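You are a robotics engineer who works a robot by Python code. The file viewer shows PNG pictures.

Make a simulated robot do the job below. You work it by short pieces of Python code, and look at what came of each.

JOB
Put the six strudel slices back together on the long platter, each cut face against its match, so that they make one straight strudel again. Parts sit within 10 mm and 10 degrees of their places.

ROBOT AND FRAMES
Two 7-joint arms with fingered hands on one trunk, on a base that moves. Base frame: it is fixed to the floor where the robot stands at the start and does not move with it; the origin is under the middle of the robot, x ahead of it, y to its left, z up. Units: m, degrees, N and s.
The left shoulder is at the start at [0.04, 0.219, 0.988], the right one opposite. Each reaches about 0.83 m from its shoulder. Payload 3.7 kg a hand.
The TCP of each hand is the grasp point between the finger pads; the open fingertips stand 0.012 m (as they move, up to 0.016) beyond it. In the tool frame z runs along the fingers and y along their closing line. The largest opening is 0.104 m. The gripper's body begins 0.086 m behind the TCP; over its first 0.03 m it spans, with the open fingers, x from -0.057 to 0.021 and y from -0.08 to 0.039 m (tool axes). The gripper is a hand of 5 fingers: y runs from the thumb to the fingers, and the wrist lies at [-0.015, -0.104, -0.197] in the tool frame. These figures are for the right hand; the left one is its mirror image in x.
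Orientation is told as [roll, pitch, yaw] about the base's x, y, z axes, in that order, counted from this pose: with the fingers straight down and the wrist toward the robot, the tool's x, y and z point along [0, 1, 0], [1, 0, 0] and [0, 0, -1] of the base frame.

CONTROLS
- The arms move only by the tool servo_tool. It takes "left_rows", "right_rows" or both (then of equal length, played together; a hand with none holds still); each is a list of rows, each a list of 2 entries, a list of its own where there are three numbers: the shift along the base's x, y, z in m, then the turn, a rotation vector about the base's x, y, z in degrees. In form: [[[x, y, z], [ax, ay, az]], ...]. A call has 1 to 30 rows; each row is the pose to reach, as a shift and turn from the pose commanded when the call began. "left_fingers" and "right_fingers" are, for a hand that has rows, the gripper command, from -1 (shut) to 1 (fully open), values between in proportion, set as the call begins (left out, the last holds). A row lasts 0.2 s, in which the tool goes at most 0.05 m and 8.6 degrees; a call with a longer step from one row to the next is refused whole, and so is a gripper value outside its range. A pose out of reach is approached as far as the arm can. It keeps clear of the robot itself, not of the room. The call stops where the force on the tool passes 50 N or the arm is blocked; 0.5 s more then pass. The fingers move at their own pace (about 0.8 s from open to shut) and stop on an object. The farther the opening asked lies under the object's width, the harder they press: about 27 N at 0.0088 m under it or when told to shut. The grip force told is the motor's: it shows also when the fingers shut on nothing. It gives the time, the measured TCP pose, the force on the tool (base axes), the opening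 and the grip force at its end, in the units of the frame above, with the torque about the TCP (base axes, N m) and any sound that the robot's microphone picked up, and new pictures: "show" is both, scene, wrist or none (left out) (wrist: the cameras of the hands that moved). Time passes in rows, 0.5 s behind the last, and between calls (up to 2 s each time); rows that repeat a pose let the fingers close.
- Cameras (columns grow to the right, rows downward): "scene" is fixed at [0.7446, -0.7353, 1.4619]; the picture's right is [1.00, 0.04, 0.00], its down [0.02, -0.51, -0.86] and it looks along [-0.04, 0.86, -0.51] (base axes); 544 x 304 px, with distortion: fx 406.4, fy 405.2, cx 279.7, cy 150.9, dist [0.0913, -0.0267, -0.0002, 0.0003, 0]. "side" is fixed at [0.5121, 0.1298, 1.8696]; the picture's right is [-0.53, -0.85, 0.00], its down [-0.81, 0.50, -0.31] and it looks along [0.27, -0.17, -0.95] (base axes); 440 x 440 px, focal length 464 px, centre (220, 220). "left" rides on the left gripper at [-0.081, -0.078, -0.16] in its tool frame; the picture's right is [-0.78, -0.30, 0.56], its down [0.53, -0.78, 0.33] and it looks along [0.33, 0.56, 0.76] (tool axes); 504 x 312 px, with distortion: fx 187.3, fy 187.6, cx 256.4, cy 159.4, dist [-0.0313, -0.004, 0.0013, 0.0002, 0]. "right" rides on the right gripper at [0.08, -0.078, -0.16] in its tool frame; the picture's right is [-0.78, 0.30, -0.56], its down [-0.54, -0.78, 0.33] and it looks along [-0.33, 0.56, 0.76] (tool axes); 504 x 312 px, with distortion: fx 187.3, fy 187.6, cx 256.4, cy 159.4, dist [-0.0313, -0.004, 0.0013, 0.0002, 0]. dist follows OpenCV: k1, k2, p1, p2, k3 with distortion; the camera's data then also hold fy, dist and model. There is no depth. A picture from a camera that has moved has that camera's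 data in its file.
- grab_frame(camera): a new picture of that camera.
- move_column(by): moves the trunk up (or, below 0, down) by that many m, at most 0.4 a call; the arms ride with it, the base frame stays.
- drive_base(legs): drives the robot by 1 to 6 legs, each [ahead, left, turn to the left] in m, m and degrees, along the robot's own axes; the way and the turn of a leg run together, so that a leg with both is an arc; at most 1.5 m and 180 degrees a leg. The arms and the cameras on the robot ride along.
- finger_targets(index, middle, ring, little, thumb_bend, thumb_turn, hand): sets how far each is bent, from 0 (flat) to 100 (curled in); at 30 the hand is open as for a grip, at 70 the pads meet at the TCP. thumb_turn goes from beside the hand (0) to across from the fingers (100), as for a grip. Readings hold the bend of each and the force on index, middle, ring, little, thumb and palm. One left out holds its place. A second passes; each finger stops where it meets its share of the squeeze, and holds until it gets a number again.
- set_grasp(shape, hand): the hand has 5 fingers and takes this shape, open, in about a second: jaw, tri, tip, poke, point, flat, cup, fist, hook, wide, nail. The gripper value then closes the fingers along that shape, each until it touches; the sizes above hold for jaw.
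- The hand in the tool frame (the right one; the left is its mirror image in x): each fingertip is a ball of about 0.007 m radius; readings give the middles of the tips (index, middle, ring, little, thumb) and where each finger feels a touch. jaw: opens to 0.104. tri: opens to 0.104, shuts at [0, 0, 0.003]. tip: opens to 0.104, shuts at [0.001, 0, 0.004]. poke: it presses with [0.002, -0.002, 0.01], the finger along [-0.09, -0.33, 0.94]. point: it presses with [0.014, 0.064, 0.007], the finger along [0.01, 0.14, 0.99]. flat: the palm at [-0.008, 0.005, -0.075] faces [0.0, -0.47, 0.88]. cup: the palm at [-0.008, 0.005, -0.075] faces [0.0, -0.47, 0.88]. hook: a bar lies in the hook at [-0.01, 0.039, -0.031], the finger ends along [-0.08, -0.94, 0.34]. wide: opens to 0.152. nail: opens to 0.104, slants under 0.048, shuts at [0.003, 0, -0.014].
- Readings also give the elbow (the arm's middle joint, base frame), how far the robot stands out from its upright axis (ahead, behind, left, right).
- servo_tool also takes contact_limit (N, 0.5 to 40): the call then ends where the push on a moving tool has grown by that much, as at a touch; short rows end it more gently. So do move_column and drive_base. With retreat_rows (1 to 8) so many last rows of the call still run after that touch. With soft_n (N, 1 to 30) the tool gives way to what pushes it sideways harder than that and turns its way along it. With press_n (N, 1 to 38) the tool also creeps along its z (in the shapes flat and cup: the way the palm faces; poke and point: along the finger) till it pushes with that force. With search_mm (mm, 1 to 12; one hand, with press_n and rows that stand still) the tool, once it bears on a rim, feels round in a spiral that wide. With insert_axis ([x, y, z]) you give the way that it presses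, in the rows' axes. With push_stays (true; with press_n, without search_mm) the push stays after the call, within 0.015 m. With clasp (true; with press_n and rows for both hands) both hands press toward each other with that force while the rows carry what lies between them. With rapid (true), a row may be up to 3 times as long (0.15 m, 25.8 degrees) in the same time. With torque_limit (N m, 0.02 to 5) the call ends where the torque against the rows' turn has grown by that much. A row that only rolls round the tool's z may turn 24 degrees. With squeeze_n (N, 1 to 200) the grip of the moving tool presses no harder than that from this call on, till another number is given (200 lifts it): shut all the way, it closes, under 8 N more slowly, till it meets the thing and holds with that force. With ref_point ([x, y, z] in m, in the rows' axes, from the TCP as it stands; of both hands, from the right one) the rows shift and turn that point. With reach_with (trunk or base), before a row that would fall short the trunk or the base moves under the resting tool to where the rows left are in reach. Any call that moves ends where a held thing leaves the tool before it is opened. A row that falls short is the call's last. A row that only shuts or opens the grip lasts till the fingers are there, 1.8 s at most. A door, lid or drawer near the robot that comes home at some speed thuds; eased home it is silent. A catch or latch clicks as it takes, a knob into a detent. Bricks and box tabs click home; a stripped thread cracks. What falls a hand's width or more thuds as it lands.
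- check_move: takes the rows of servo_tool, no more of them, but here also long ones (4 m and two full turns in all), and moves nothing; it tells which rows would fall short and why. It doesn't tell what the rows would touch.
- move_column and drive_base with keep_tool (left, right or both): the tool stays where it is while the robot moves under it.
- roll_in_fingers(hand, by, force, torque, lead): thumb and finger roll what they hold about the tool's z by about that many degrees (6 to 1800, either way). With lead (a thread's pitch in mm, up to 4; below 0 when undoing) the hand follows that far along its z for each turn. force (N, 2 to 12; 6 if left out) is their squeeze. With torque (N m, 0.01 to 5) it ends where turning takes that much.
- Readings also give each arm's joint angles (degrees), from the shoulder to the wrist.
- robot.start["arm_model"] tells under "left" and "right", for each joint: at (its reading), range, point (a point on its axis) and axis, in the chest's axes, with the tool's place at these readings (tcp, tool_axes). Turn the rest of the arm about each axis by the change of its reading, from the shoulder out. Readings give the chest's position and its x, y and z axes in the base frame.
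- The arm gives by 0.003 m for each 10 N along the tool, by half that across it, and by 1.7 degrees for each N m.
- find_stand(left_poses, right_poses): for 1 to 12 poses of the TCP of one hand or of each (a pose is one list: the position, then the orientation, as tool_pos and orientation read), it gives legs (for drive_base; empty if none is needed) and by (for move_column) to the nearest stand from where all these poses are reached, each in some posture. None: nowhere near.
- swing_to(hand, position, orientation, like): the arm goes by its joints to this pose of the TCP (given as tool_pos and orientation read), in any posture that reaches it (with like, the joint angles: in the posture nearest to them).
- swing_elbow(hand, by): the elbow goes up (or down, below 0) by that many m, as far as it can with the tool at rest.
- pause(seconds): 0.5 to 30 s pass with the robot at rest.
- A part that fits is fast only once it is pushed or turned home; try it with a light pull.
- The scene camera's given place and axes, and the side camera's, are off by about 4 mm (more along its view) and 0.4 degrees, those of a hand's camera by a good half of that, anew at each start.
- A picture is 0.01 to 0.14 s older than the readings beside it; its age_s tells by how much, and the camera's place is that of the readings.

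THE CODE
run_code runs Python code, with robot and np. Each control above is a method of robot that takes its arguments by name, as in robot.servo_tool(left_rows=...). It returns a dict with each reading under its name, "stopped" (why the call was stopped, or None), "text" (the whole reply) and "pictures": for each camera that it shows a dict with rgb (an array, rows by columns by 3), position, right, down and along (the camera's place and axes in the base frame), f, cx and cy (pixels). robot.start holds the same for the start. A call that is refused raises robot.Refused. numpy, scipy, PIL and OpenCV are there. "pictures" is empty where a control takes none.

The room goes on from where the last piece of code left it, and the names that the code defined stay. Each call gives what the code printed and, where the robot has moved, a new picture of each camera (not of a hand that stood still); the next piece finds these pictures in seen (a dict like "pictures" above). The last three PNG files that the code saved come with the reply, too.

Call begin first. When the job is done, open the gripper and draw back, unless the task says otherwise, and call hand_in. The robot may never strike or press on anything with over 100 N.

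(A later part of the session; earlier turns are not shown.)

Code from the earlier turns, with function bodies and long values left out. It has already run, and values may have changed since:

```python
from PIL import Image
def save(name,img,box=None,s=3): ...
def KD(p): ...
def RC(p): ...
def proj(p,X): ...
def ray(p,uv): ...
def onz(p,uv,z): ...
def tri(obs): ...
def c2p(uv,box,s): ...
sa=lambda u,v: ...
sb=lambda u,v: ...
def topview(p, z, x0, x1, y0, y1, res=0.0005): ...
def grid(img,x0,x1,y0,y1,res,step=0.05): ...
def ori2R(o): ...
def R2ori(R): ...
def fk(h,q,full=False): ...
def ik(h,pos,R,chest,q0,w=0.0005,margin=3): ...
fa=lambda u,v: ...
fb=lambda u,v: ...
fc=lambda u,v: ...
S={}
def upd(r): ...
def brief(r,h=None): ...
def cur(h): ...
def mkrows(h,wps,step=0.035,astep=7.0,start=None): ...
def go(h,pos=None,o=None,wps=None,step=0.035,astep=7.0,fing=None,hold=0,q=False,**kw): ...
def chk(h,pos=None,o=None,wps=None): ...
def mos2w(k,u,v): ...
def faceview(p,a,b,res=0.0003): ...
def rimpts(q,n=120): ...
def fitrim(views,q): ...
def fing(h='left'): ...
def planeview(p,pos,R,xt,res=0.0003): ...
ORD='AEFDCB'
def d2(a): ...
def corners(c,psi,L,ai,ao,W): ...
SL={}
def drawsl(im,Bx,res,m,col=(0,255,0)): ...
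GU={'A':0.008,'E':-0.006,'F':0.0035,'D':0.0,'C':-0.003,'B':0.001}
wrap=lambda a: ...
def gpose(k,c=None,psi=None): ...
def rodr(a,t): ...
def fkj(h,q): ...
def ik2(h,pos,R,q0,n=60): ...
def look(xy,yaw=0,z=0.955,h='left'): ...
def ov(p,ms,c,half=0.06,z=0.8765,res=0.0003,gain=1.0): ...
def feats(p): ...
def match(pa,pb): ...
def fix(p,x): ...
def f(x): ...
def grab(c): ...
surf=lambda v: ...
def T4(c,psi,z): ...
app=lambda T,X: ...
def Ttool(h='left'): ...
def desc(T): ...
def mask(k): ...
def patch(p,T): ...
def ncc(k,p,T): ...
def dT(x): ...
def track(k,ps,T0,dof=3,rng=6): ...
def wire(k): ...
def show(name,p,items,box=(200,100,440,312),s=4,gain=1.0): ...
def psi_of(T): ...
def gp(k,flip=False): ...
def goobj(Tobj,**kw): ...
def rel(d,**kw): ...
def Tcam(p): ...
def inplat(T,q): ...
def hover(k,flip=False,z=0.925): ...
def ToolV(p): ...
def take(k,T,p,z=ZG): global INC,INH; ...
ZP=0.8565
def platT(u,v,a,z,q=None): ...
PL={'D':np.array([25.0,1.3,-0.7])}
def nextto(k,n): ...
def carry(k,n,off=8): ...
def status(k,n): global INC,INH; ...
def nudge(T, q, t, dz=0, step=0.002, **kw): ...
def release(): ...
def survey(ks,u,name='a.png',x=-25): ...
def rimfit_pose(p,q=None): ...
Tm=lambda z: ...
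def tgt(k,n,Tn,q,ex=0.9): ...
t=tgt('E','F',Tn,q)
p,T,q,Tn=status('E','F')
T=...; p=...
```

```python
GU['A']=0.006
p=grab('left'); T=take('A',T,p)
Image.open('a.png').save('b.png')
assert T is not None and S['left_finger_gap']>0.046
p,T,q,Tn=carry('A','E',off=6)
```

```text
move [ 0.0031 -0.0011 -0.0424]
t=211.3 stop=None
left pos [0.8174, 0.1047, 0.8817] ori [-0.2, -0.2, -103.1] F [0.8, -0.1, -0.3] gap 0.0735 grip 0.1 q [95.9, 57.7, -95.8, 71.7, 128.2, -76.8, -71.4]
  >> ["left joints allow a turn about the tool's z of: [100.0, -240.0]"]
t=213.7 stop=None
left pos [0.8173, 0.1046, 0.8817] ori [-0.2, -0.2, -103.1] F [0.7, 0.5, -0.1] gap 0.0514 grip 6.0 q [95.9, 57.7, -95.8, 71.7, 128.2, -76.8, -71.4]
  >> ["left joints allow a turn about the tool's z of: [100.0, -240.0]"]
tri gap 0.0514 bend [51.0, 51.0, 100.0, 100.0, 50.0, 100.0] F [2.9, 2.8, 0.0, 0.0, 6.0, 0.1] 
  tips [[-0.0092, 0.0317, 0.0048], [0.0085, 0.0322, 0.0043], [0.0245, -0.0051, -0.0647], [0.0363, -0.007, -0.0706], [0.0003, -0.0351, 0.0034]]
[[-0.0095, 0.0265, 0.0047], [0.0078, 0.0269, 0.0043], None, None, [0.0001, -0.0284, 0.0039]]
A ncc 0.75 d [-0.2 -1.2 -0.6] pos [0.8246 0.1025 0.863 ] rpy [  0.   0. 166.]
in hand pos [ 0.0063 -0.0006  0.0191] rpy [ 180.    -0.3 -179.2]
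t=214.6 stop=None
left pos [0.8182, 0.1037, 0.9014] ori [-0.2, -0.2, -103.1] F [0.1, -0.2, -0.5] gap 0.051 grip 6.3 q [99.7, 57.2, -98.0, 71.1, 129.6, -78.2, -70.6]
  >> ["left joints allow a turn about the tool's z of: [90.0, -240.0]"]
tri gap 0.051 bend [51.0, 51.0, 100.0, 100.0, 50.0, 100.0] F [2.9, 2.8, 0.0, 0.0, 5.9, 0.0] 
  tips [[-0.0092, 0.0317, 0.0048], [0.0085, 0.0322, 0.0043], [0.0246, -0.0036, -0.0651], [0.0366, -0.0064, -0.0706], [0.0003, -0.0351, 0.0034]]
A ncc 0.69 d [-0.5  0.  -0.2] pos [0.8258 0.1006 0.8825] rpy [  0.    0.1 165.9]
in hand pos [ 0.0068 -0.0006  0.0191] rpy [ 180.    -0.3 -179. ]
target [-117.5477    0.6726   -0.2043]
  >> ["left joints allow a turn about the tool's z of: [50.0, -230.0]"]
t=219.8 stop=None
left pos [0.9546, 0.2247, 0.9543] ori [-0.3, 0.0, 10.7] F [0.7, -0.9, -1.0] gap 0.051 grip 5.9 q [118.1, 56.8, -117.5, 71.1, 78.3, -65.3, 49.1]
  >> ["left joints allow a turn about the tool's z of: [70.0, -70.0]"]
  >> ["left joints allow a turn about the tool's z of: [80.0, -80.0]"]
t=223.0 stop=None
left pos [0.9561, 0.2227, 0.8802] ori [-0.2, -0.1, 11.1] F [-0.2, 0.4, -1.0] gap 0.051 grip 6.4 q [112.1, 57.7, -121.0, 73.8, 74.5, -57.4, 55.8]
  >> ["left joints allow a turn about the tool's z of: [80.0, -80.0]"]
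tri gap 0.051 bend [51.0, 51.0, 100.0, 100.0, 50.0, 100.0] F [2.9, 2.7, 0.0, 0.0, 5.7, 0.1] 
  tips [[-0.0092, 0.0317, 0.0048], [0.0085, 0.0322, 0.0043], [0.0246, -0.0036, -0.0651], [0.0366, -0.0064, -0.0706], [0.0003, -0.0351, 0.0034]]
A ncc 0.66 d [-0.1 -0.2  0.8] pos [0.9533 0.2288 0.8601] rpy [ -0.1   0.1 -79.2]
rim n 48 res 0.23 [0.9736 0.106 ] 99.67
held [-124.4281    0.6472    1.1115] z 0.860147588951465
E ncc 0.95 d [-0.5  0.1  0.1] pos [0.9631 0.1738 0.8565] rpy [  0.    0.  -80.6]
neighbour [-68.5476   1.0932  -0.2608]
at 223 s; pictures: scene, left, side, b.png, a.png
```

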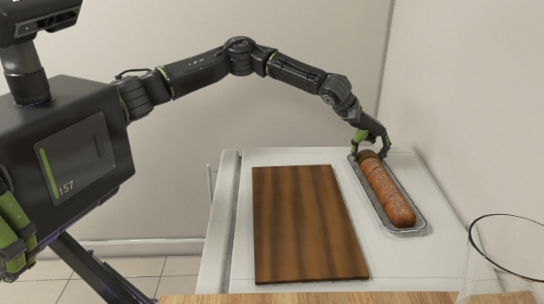

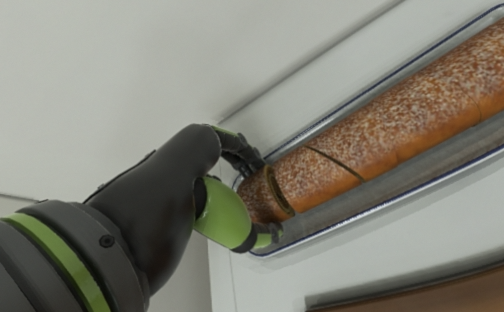

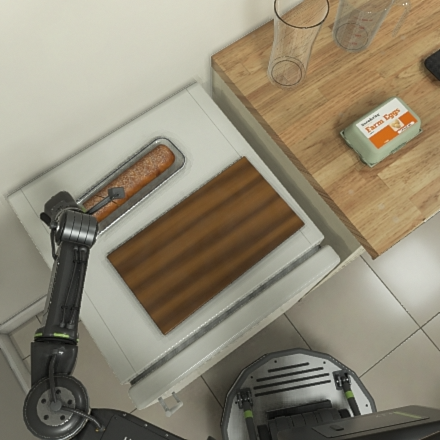

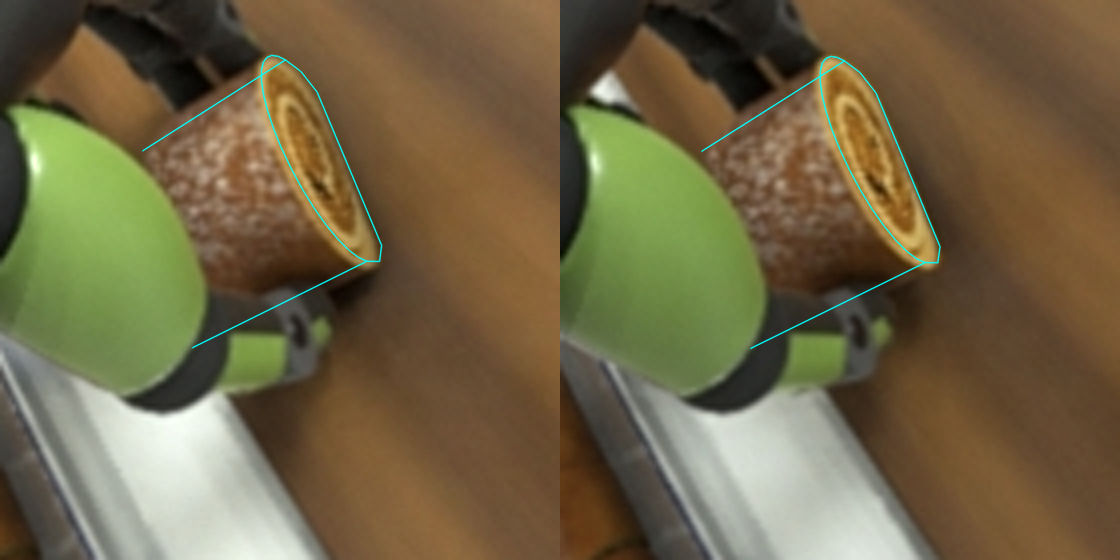

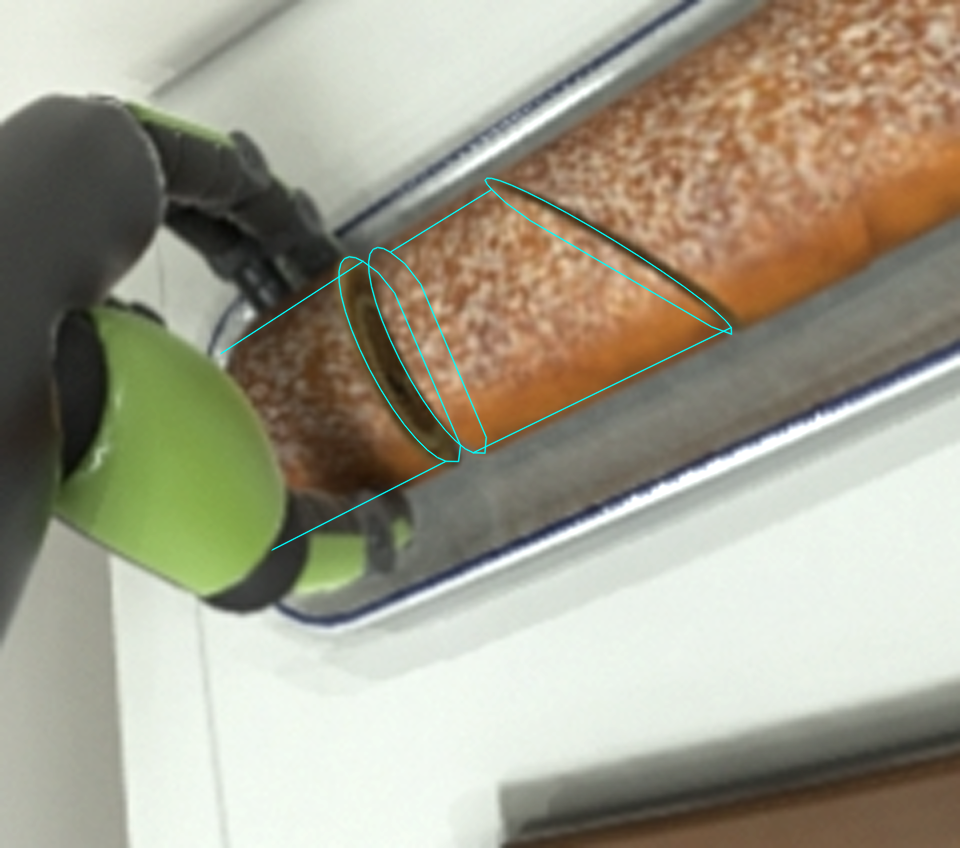

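```python
t=tgt('A','E',Tn,q)
nudge(T,q,t+[-3,0,0],dz=ZP+0.002-T[2,3],contact_limit=3)
p,T,q,Tn=status('A','E'); t=tgt('A','E',Tn,q,ex=2.6)
nudge(T,q,t,step=0.001,contact_limit=3)
r=rel([0,0,-0.007],step=0.001,contact_limit=2.0); fing()
p,T,q,Tn=status('A','E')
save('b.png',p['rgb'],(200,60,504,280),4)
```

```text
nudge [ 0.0012 -0.0042 -0.0016] -1.2
t=224.2 stop=None
left pos [0.9577, 0.2185, 0.8785] ori [-0.1, -0.1, 10.2] F [-0.4, 0.9, 0.3] gap 0.051 grip 6.3 q [111.5, 57.2, -120.7, 73.2, 74.9, -56.9, 55.0]
  >> ["left joints allow a turn about the tool's z of: [70.0, -80.0]"]
A ncc 0.68 d [ 0.1  0.  -0.1] pos [0.9543 0.2244 0.8585] rpy [ -0.2   0.1 -80.2]
rim n 49 res 0.15 [0.9733 0.108 ] 99.8
held [-117.9539    1.0853    0.0382] z 0.8585364351865734
E ncc 0.95 d [1.5 0.1 0.1] pos [0.963  0.1738 0.8565] rpy [  0.    0.  -80.5]
neighbour [-66.5097   1.089   -0.3185]
nudge [ 0.0008 -0.0045  0.    ] -0.2
t=225.7 stop=None
left pos [0.9581, 0.2161, 0.8772] ori [-0.2, 0.2, 9.7] F [0.1, -0.3, -0.7] gap 0.051 grip 5.8 q [111.2, 56.8, -120.5, 72.9, 75.2, -56.8, 54.6]
  >> ["left joints allow a turn about the tool's z of: [70.0, -80.0]"]
t=227.1 stop=stopped in row 5 (left hand): the force on the tool changed by as much as was asked; the commanded pose now lies on the row's line, as far along as the tool got
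left pos [0.9582, 0.214, 0.8765] ori [-0.2, 0.2, 9.7] F [-0.1, 0.0, 1.7] gap 0.051 grip 5.9 q [110.9, 56.7, -120.4, 72.9, 75.0, -56.6, 54.8]
  >> ["left joints allow a turn about the tool's z of: [70.0, -80.0]", "stopped in row 5 (left hand): the force on the tool changed by as much as was asked; the commanded pose now lies on the row's line, as far along as the tool got"]
tri gap 0.051 bend [51.0, 51.0, 100.0, 100.0, 50.0, 100.0] F [2.9, 3.1, 0.0, 0.0, 6.1, 0.0] 
  tips [[-0.0092, 0.0317, 0.0048], [0.0085, 0.0322, 0.0043], [0.0246, -0.0036, -0.0651], [0.0366, -0.0064, -0.0706], [0.0003, -0.0351, 0.0034]]
A ncc 0.71 d [ 0.3  0.2 -0.6] pos [0.9546 0.2221 0.8569] rpy [ -0.3   0.2 -81.2]
rim n 47 res 0.14 [0.9727 0.1098] 99.86
held [-113.683     1.4275   -1.0801] z 0.8569472669775434
E ncc 0.94 d [ 1.9  0.  -1.3] pos [0.9623 0.1751 0.8565] rpy [  0.    0.  -81.8]
neighbour [-66.1132   0.9689  -1.695 ]
at 227 s; pictures: scene, left, side, a.png, b.png
```

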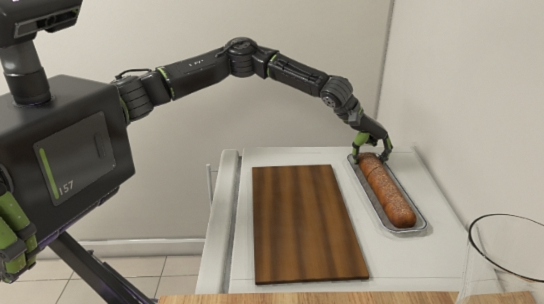

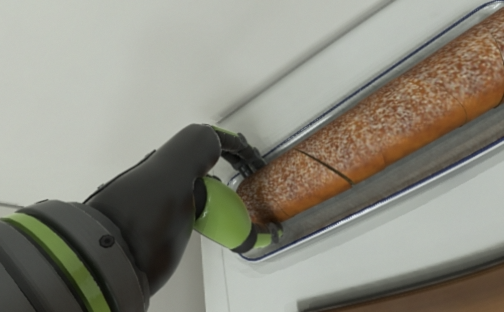

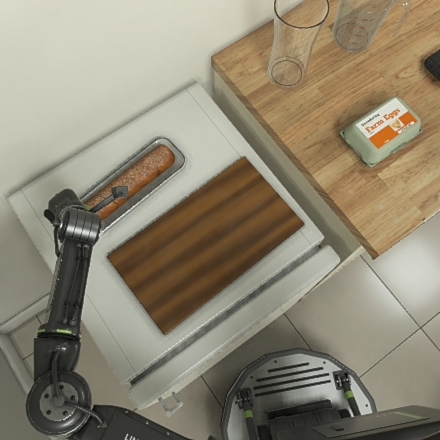

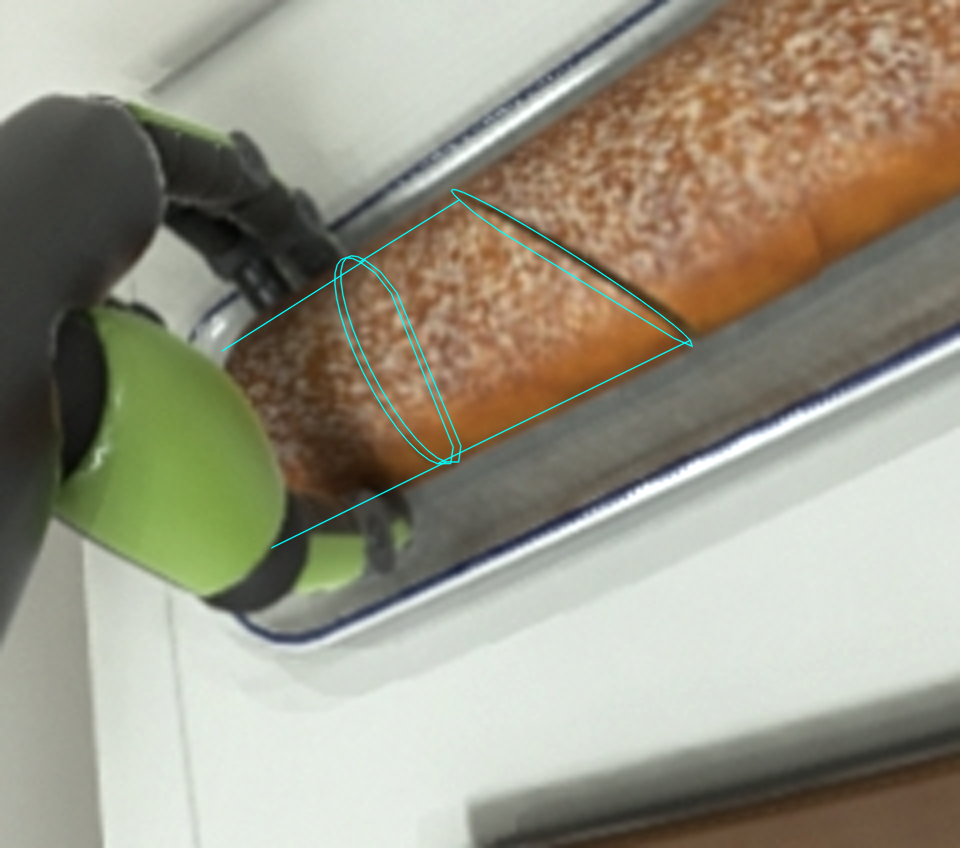

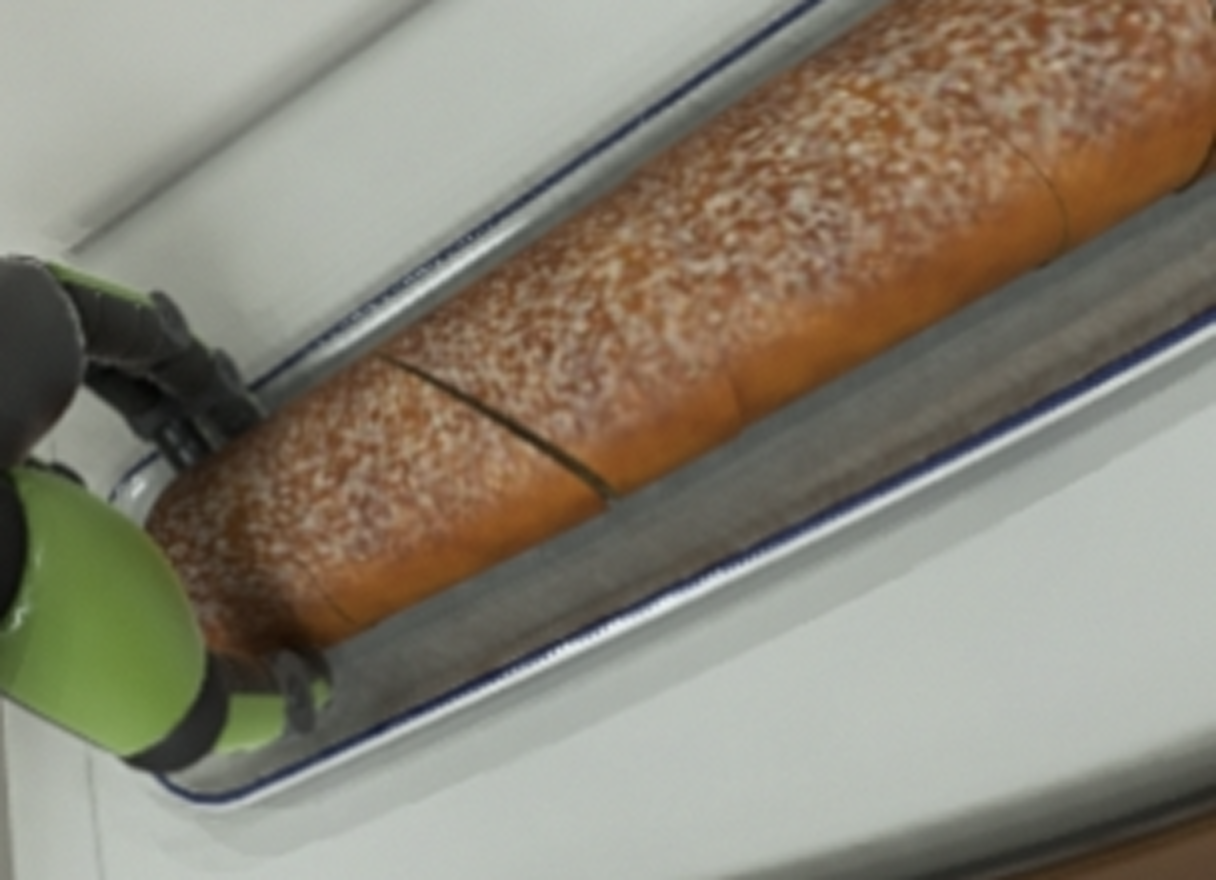

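```python
rel([0,0,0.0018],step=0.001,q=True)
a=inplat(T,q)
nudge(T,q,a+[1.5,-0.5,1.7],step=0.0007,contact_limit=4)
r=rel([0,0,-0.006],step=0.001,contact_limit=2.0); fing()
p,T,q,Tn=status('A','E')
save('b.png',p['rgb'],(200,60,504,280),4)
```

```text
>> ["left joints allow a turn about the tool's z of: [70.0, -80.0]"]
nudge [-0.0002 -0.0016  0.    ] 1.7
t=228.7 stop=None
left pos [0.9581, 0.2128, 0.8783] ori [-0.1, 0.3, 11.2] F [-0.4, 0.0, -1.1] gap 0.051 grip 6.4 q [111.0, 56.2, -120.4, 72.9, 74.6, -57.8, 56.6]
  >> ["left joints allow a turn about the tool's z of: [80.0, -70.0]"]
t=230.2 stop=stopped in row 5 (left hand): the force on the tool changed by as much as was asked; the commanded pose now lies on the row's line, as far along as the tool got
left pos [0.9578, 0.2129, 0.876] ori [-0.1, 0.3, 11.2] F [0.5, 0.7, 2.3] gap 0.051 grip 6.0 q [110.8, 56.1, -120.3, 72.9, 74.5, -57.7, 56.7]
  >> ["left joints allow a turn about the tool's z of: [80.0, -70.0]", "stopped in row 5 (left hand): the force on the tool changed by as much as was asked; the commanded pose now lies on the row's line, as far along as the tool got"]
tri gap 0.051 bend [51.0, 51.0, 100.0, 100.0, 50.0, 100.0] F [3.0, 3.1, 0.0, 0.1, 6.1, 0.0] 
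  tips [[-0.0092, 0.0317, 0.0048], [0.0085, 0.0322, 0.0043], [0.0246, -0.0036, -0.0651], [0.0366, -0.0064, -0.0706], [0.0003, -0.0351, 0.0034]]
A ncc 0.72 d [-0.1 -0.1 -0. ] pos [0.9553 0.218  0.8571] rpy [ -0.4   0.2 -79.8]
rim n 45 res 0.14 [0.9741 0.1076] 99.83
held [-111.9594    0.3115    0.3958] z 0.8570605335199358
E ncc 0.92 d [ 3.6  0.  -0.1] pos [0.964  0.1713 0.8565] rpy [  0.    0.  -80.7]
neighbour [-64.4457   0.9643  -0.5456]
at 230 s; pictures: scene, side, a.png, b.png
```

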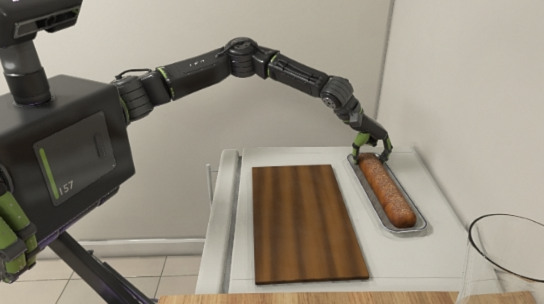

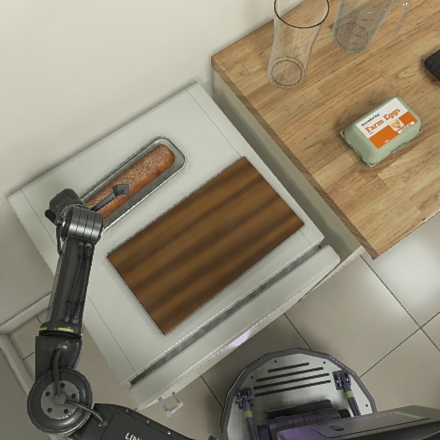

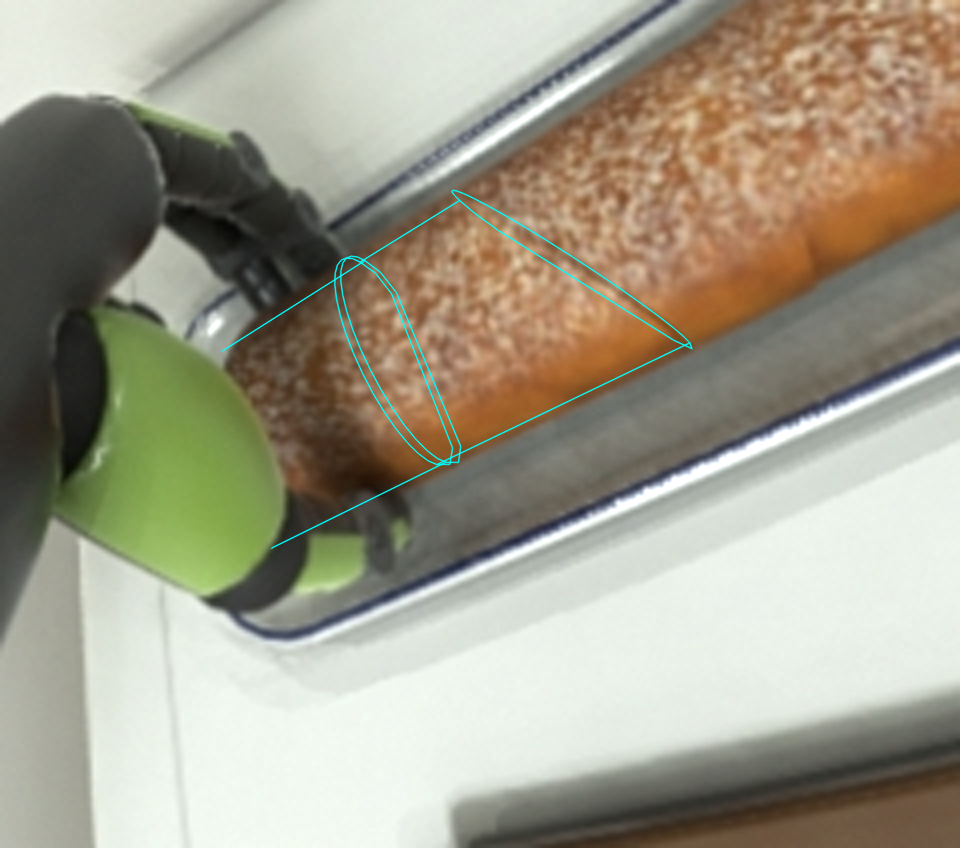

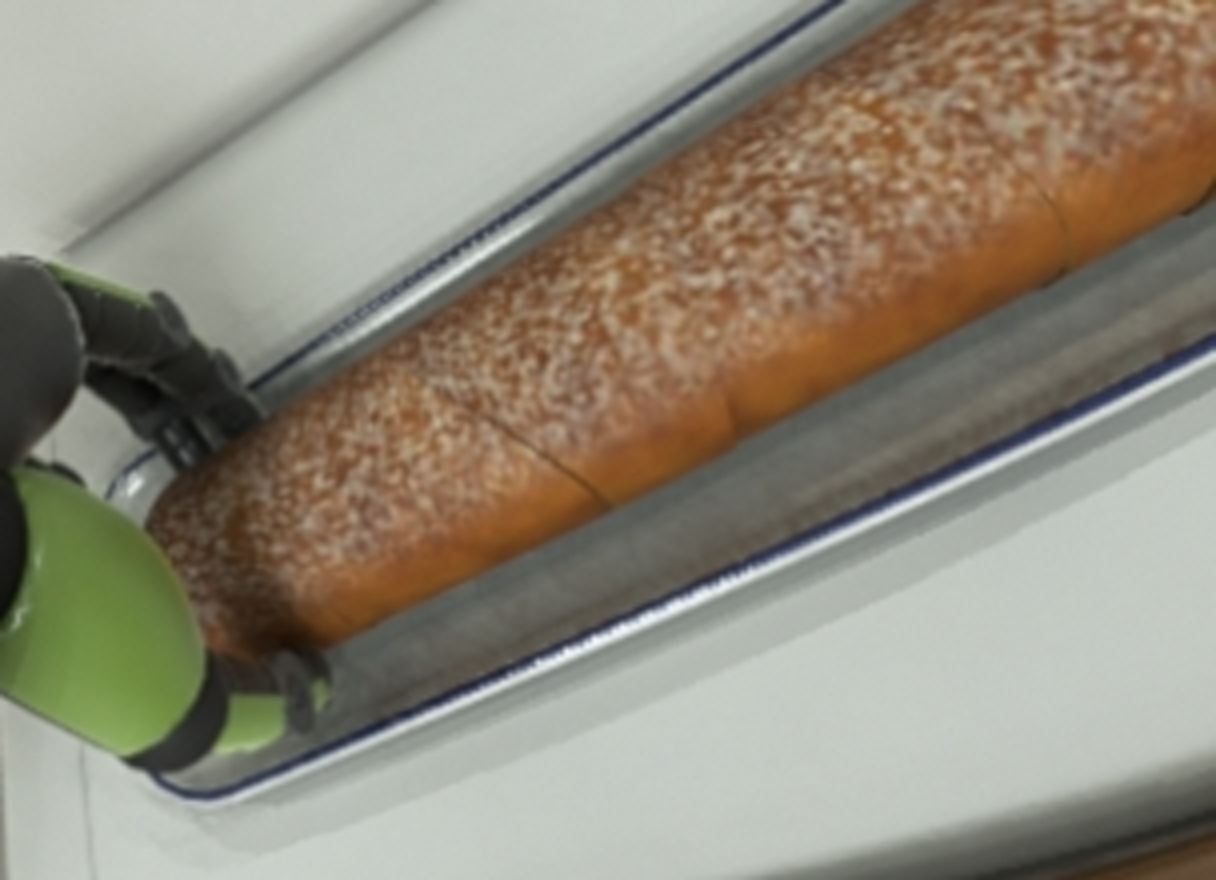

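```python
if release():
    PL['A']=inplat(T,q); PL['E']=inplat(Tn,q)
    p=survey('AEFD',-60,name='b.png',x=-35)
    p=survey('FDCB',70,name='c.png',x=-35)
    for k in ORD: print(k,PL[k].round(1))
```

```text
>> ["left joints allow a turn about the tool's z of: [80.0, -70.0]"]
tri gap 0.0642 bend [46.0, 45.0, 95.0, 97.0, 45.0, 99.0] F [0.1, 0.1, 0.0, 0.1, 0.0, 0.0] 
  tips [[-0.009, 0.0392, 0.0045], [0.009, 0.0394, 0.0037], [0.0255, -0.0069, -0.0563], [0.0359, -0.0085, -0.0623], [-0.0003, -0.0409, 0.0033]]
t=232.8 stop=None
left pos [0.9588, 0.2134, 0.8903] ori [-0.1, 0.1, 11.4] F [0.0, -0.3, 0.5] gap 0.0642 grip 0.0 q [112.0, 56.2, -119.5, 72.8, 74.7, -59.4, 56.0]
  >> ["left joints allow a turn about the tool's z of: [80.0, -70.0]"]
  >> ["left joints allow a turn about the tool's z of: [70.0, -70.0]"]
t=235.0 stop=None
left pos [0.9918, 0.2545, 0.9458] ori [0.0, 0.0, 10.0] F [0.6, 0.1, -0.4] gap 0.0642 grip 0.0 q [112.5, 53.6, -114.7, 56.4, 82.8, -61.2, 37.4]
  >> ["left joints allow a turn about the tool's z of: [50.0, -60.0]"]
rim n 47 res 0.19 [0.9733 0.1072] 99.8
A ncc 0.94 d [-0.9  0.2  0.1] pos [0.9545 0.2185 0.8565] rpy [  0.    0.  -79.7]
   in platter [-112.8756    0.4828    0.5129]
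E ncc 0.94 d [-1.3 -0.2  0.1] pos [0.9628 0.1721 0.8565] rpy [  0.    0.  -80.6]
   in platter [-65.7148   0.7735  -0.3988]
F ncc 0.93 d [-0.3  0.1  0. ] pos [0.9703 0.127  0.8565] rpy [  0.    0.  -79.7]
   in platter [-20.0809   0.4208   0.5246]
D ncc 0.79 d [-0.5  0.1  0.1] pos [0.9791 0.0816 0.8565] rpy [  0.    0.  -80.3]
   in platter [26.1529  1.3877 -0.124 ]
A E gap -2.3 side -0.1 angle -0.9
E F gap -2.7 side -0.0 angle 0.9
F D gap -1.8 side 0.5 angle -0.6
t=236.6 stop=None
left pos [1.0142, 0.1266, 0.9442] ori [0.0, -0.1, 10.0] F [1.2, 0.6, -0.7] gap 0.0642 grip 0.2 q [108.0, 35.1, -114.2, 44.8, 84.7, -62.7, 44.7]
  >> ["left joints allow a turn about the tool's z of: [50.0, -30.0]"]
rim n 66 res 0.17 [0.9747 0.1073] 100.01
F ncc 0.62 d [ 0.7 -0.3  0.2] pos [0.9715 0.1264 0.8565] rpy [  0.    0.  -79.3]
   in platter [-19.4092   0.1526   0.6771]
D ncc 0.95 d [ 1.2 -0.4 -0.2] pos [0.9805 0.0805 0.8565] rpy [  0.    0.  -80.3]
   in platter [27.3665  1.0125 -0.36  ]
C ncc 0.94 d [-0.3 -0.1  0.1] pos [0.9878 0.0361 0.8565] rpy [  0.    0.  -79.7]
   in platter [72.2989  0.4654  0.2483]
B ncc 0.93 d [-0.2 -0.  -0. ] pos [ 0.9964 -0.0127  0.8565] rpy [  0.    0.  -79.2]
   in platter [121.9396   0.4465   0.7879]
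F D gap -1.2 side 0.3 angle -1.0
D C gap -1.9 side -0.3 angle 0.6
C B gap -1.8 side -0.2 angle 0.5
A [-112.9    0.5    0.5]
E [-65.7   0.8  -0.4]
F [-19.4   0.2   0.7]
D [27.4  1.  -0.4]
C [72.3  0.5  0.2]
B [121.9   0.4   0.8]
at 237 s; pictures: scene, left, side, b.png, c.png
```

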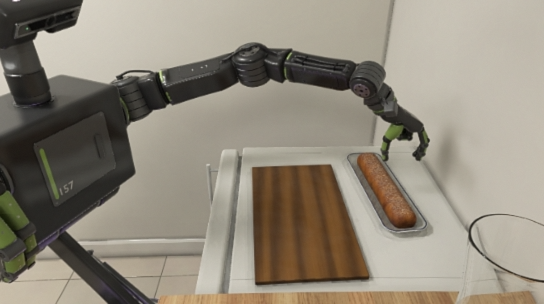

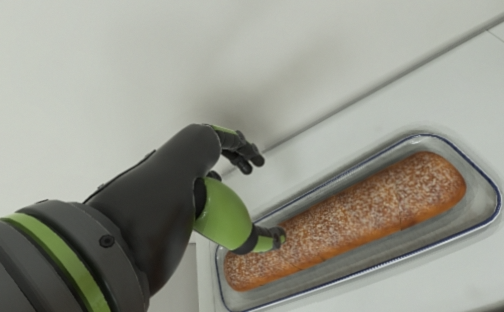

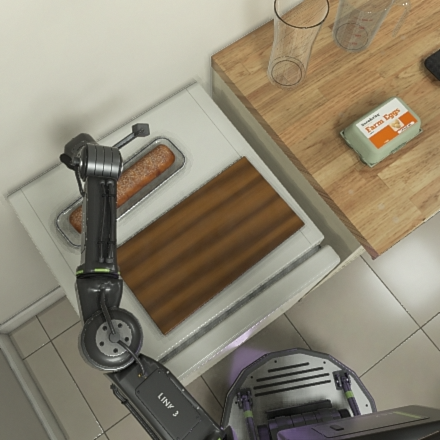

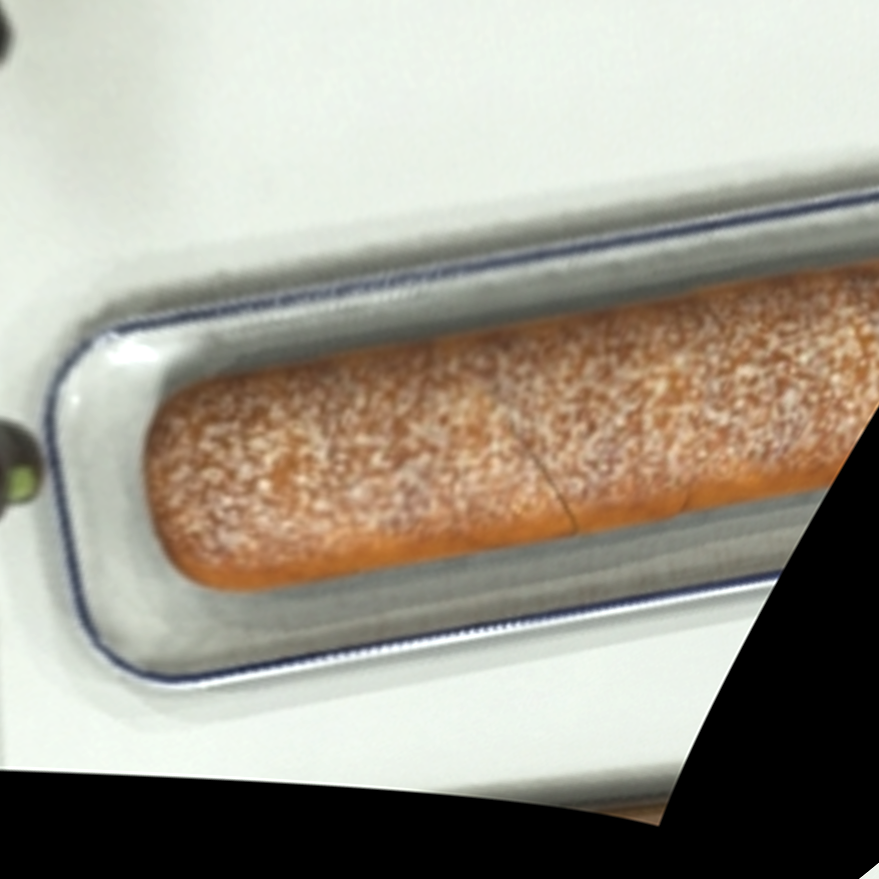

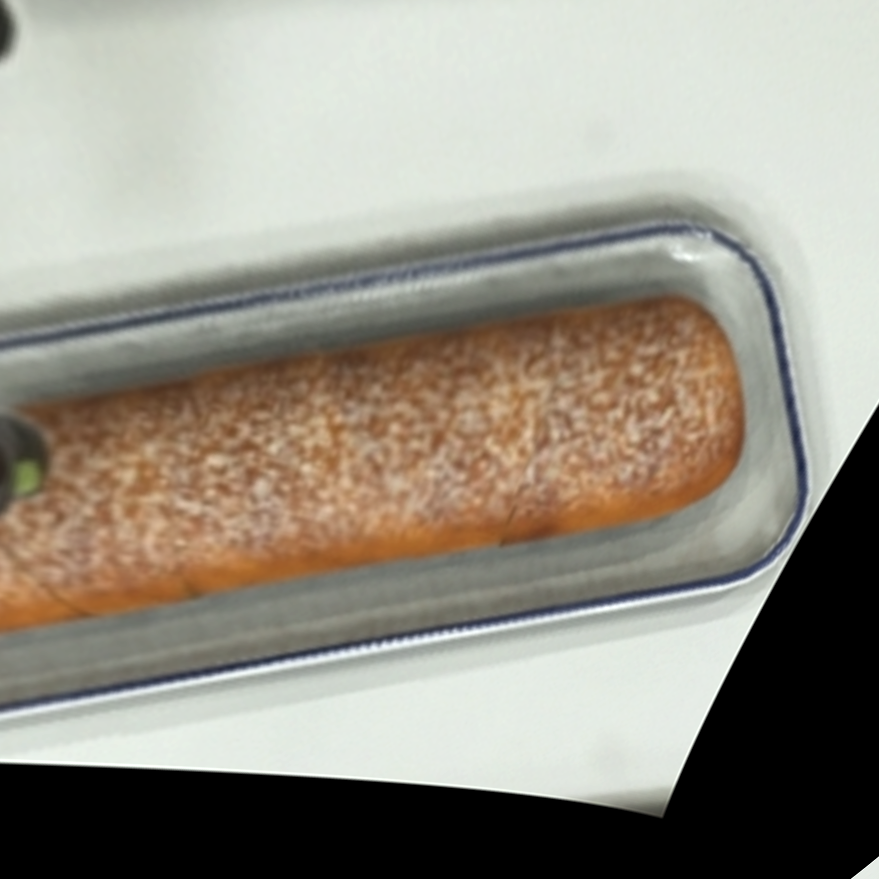

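```python
go('left',wps=[((0.95,0.14,1.03),[0,0,5]),((0.72,0.24,1.10),[0,0,-10])],step=0.03)
go('left',None,None,fing=1,hold=3,q=True)
go('right',None,None,fing=1,hold=3,q=True)
r=upd(robot.pause(seconds=2)); brief(r)
ps=grab('side'); pc=grab('scene')
save('a.png',ps['rgb'],(40,120,320,340),4); save('b.png',pc['rgb'],(220,130,450,300),5)
```

```text
t=239.9 stop=None
left pos [0.7196, 0.2379, 1.099] ori [-0.2, 0.0, -10.0] F [0.0, -0.4, 0.0] gap 0.0642 grip 0.0 q [149.4, 80.7, -104.3, 110.5, 90.2, -100.0, 38.6]
  >> ["left joints allow a turn about the tool's z of: [110.0, -90.0]"]
  >> ["left joints allow a turn about the tool's z of: [110.0, -90.0]"]
  >> ["right joints allow a turn about the tool's z of: [100.0, -30.0]"]
t=254.8 stop=None
left pos [0.7197, 0.2378, 1.099] ori [-0.2, 0.0, -10.0] F [-0.1, -0.6, -0.3] gap 0.0971 grip 0.1 q [149.4, 80.6, -104.3, 110.5, 90.2, -100.0, 38.6]
right pos [0.4473, -0.447, 1.1624] ori [0.0, 0.0, -21.9] F [-0.8, -0.3, 0.0] gap 0.0972 grip 0.0 q [122.7, 65.9, -65.1, 104.7, -86.2, 110.8, -140.9]
at 256 s; pictures: scene, right, left, side, a.png, b.png
```

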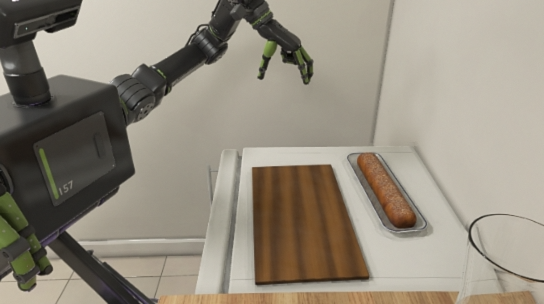

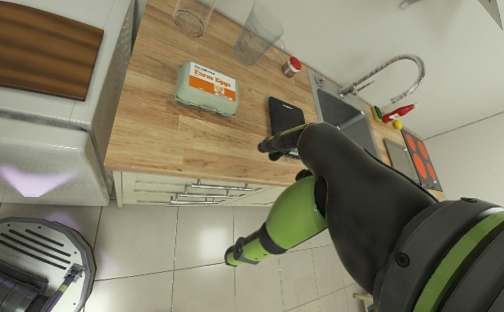

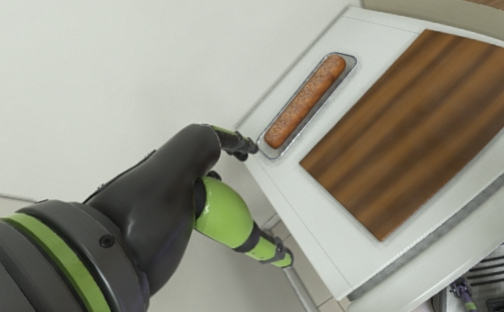

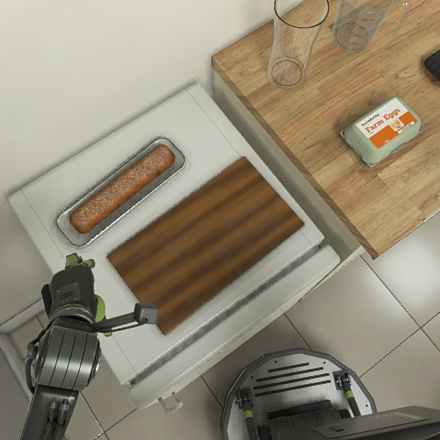

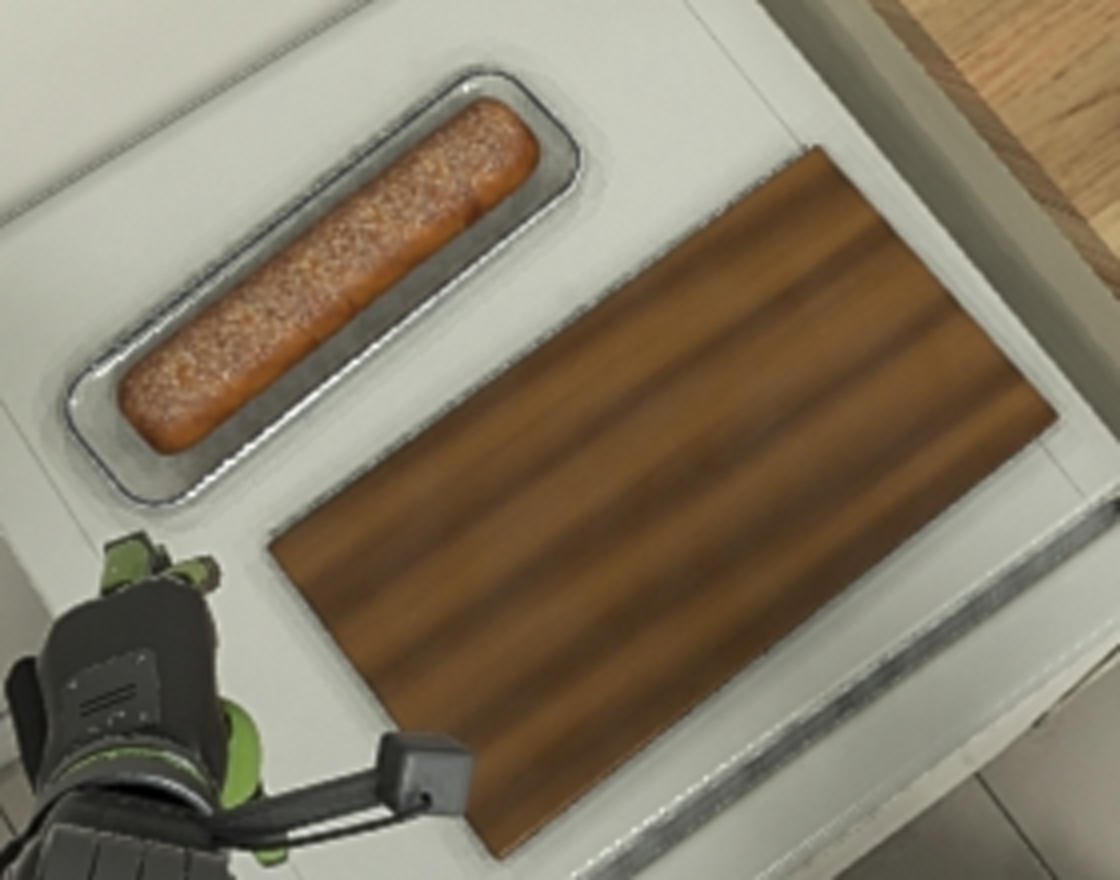

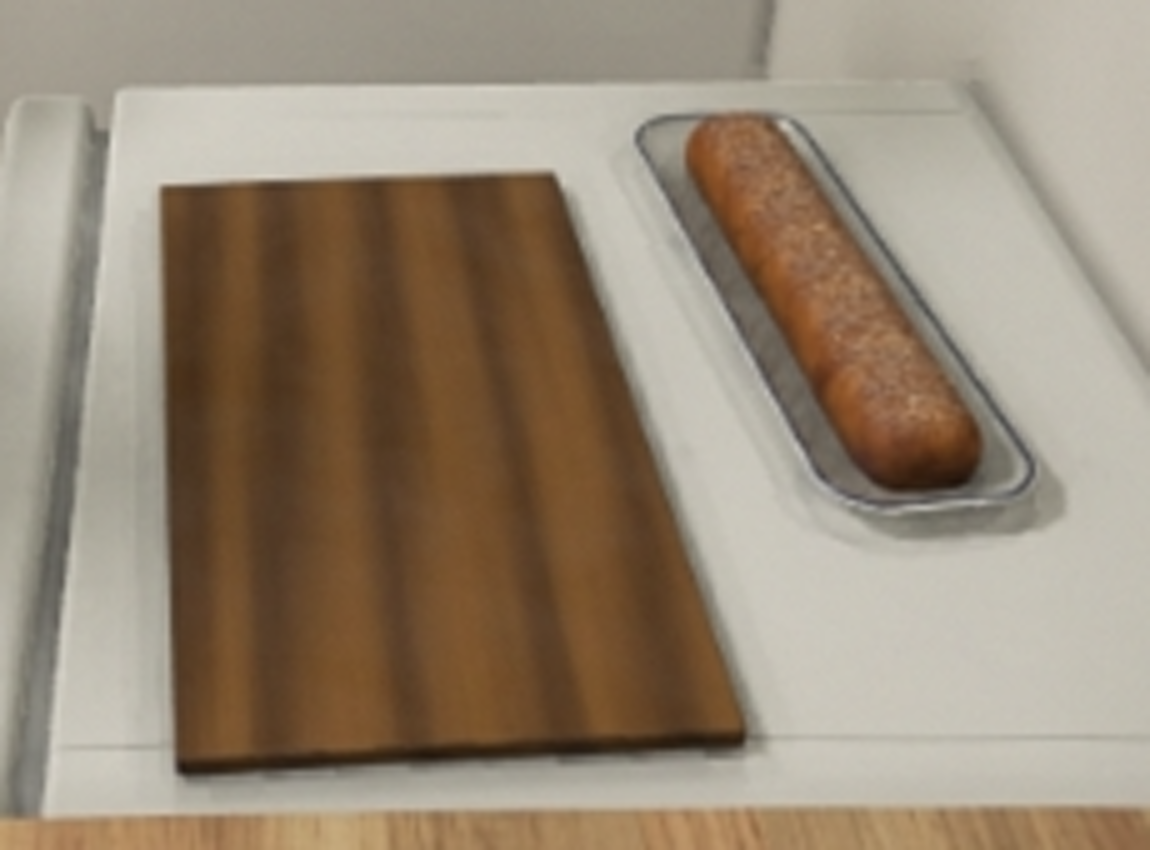

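Request:
hand_in()

```text
Handed in.
```

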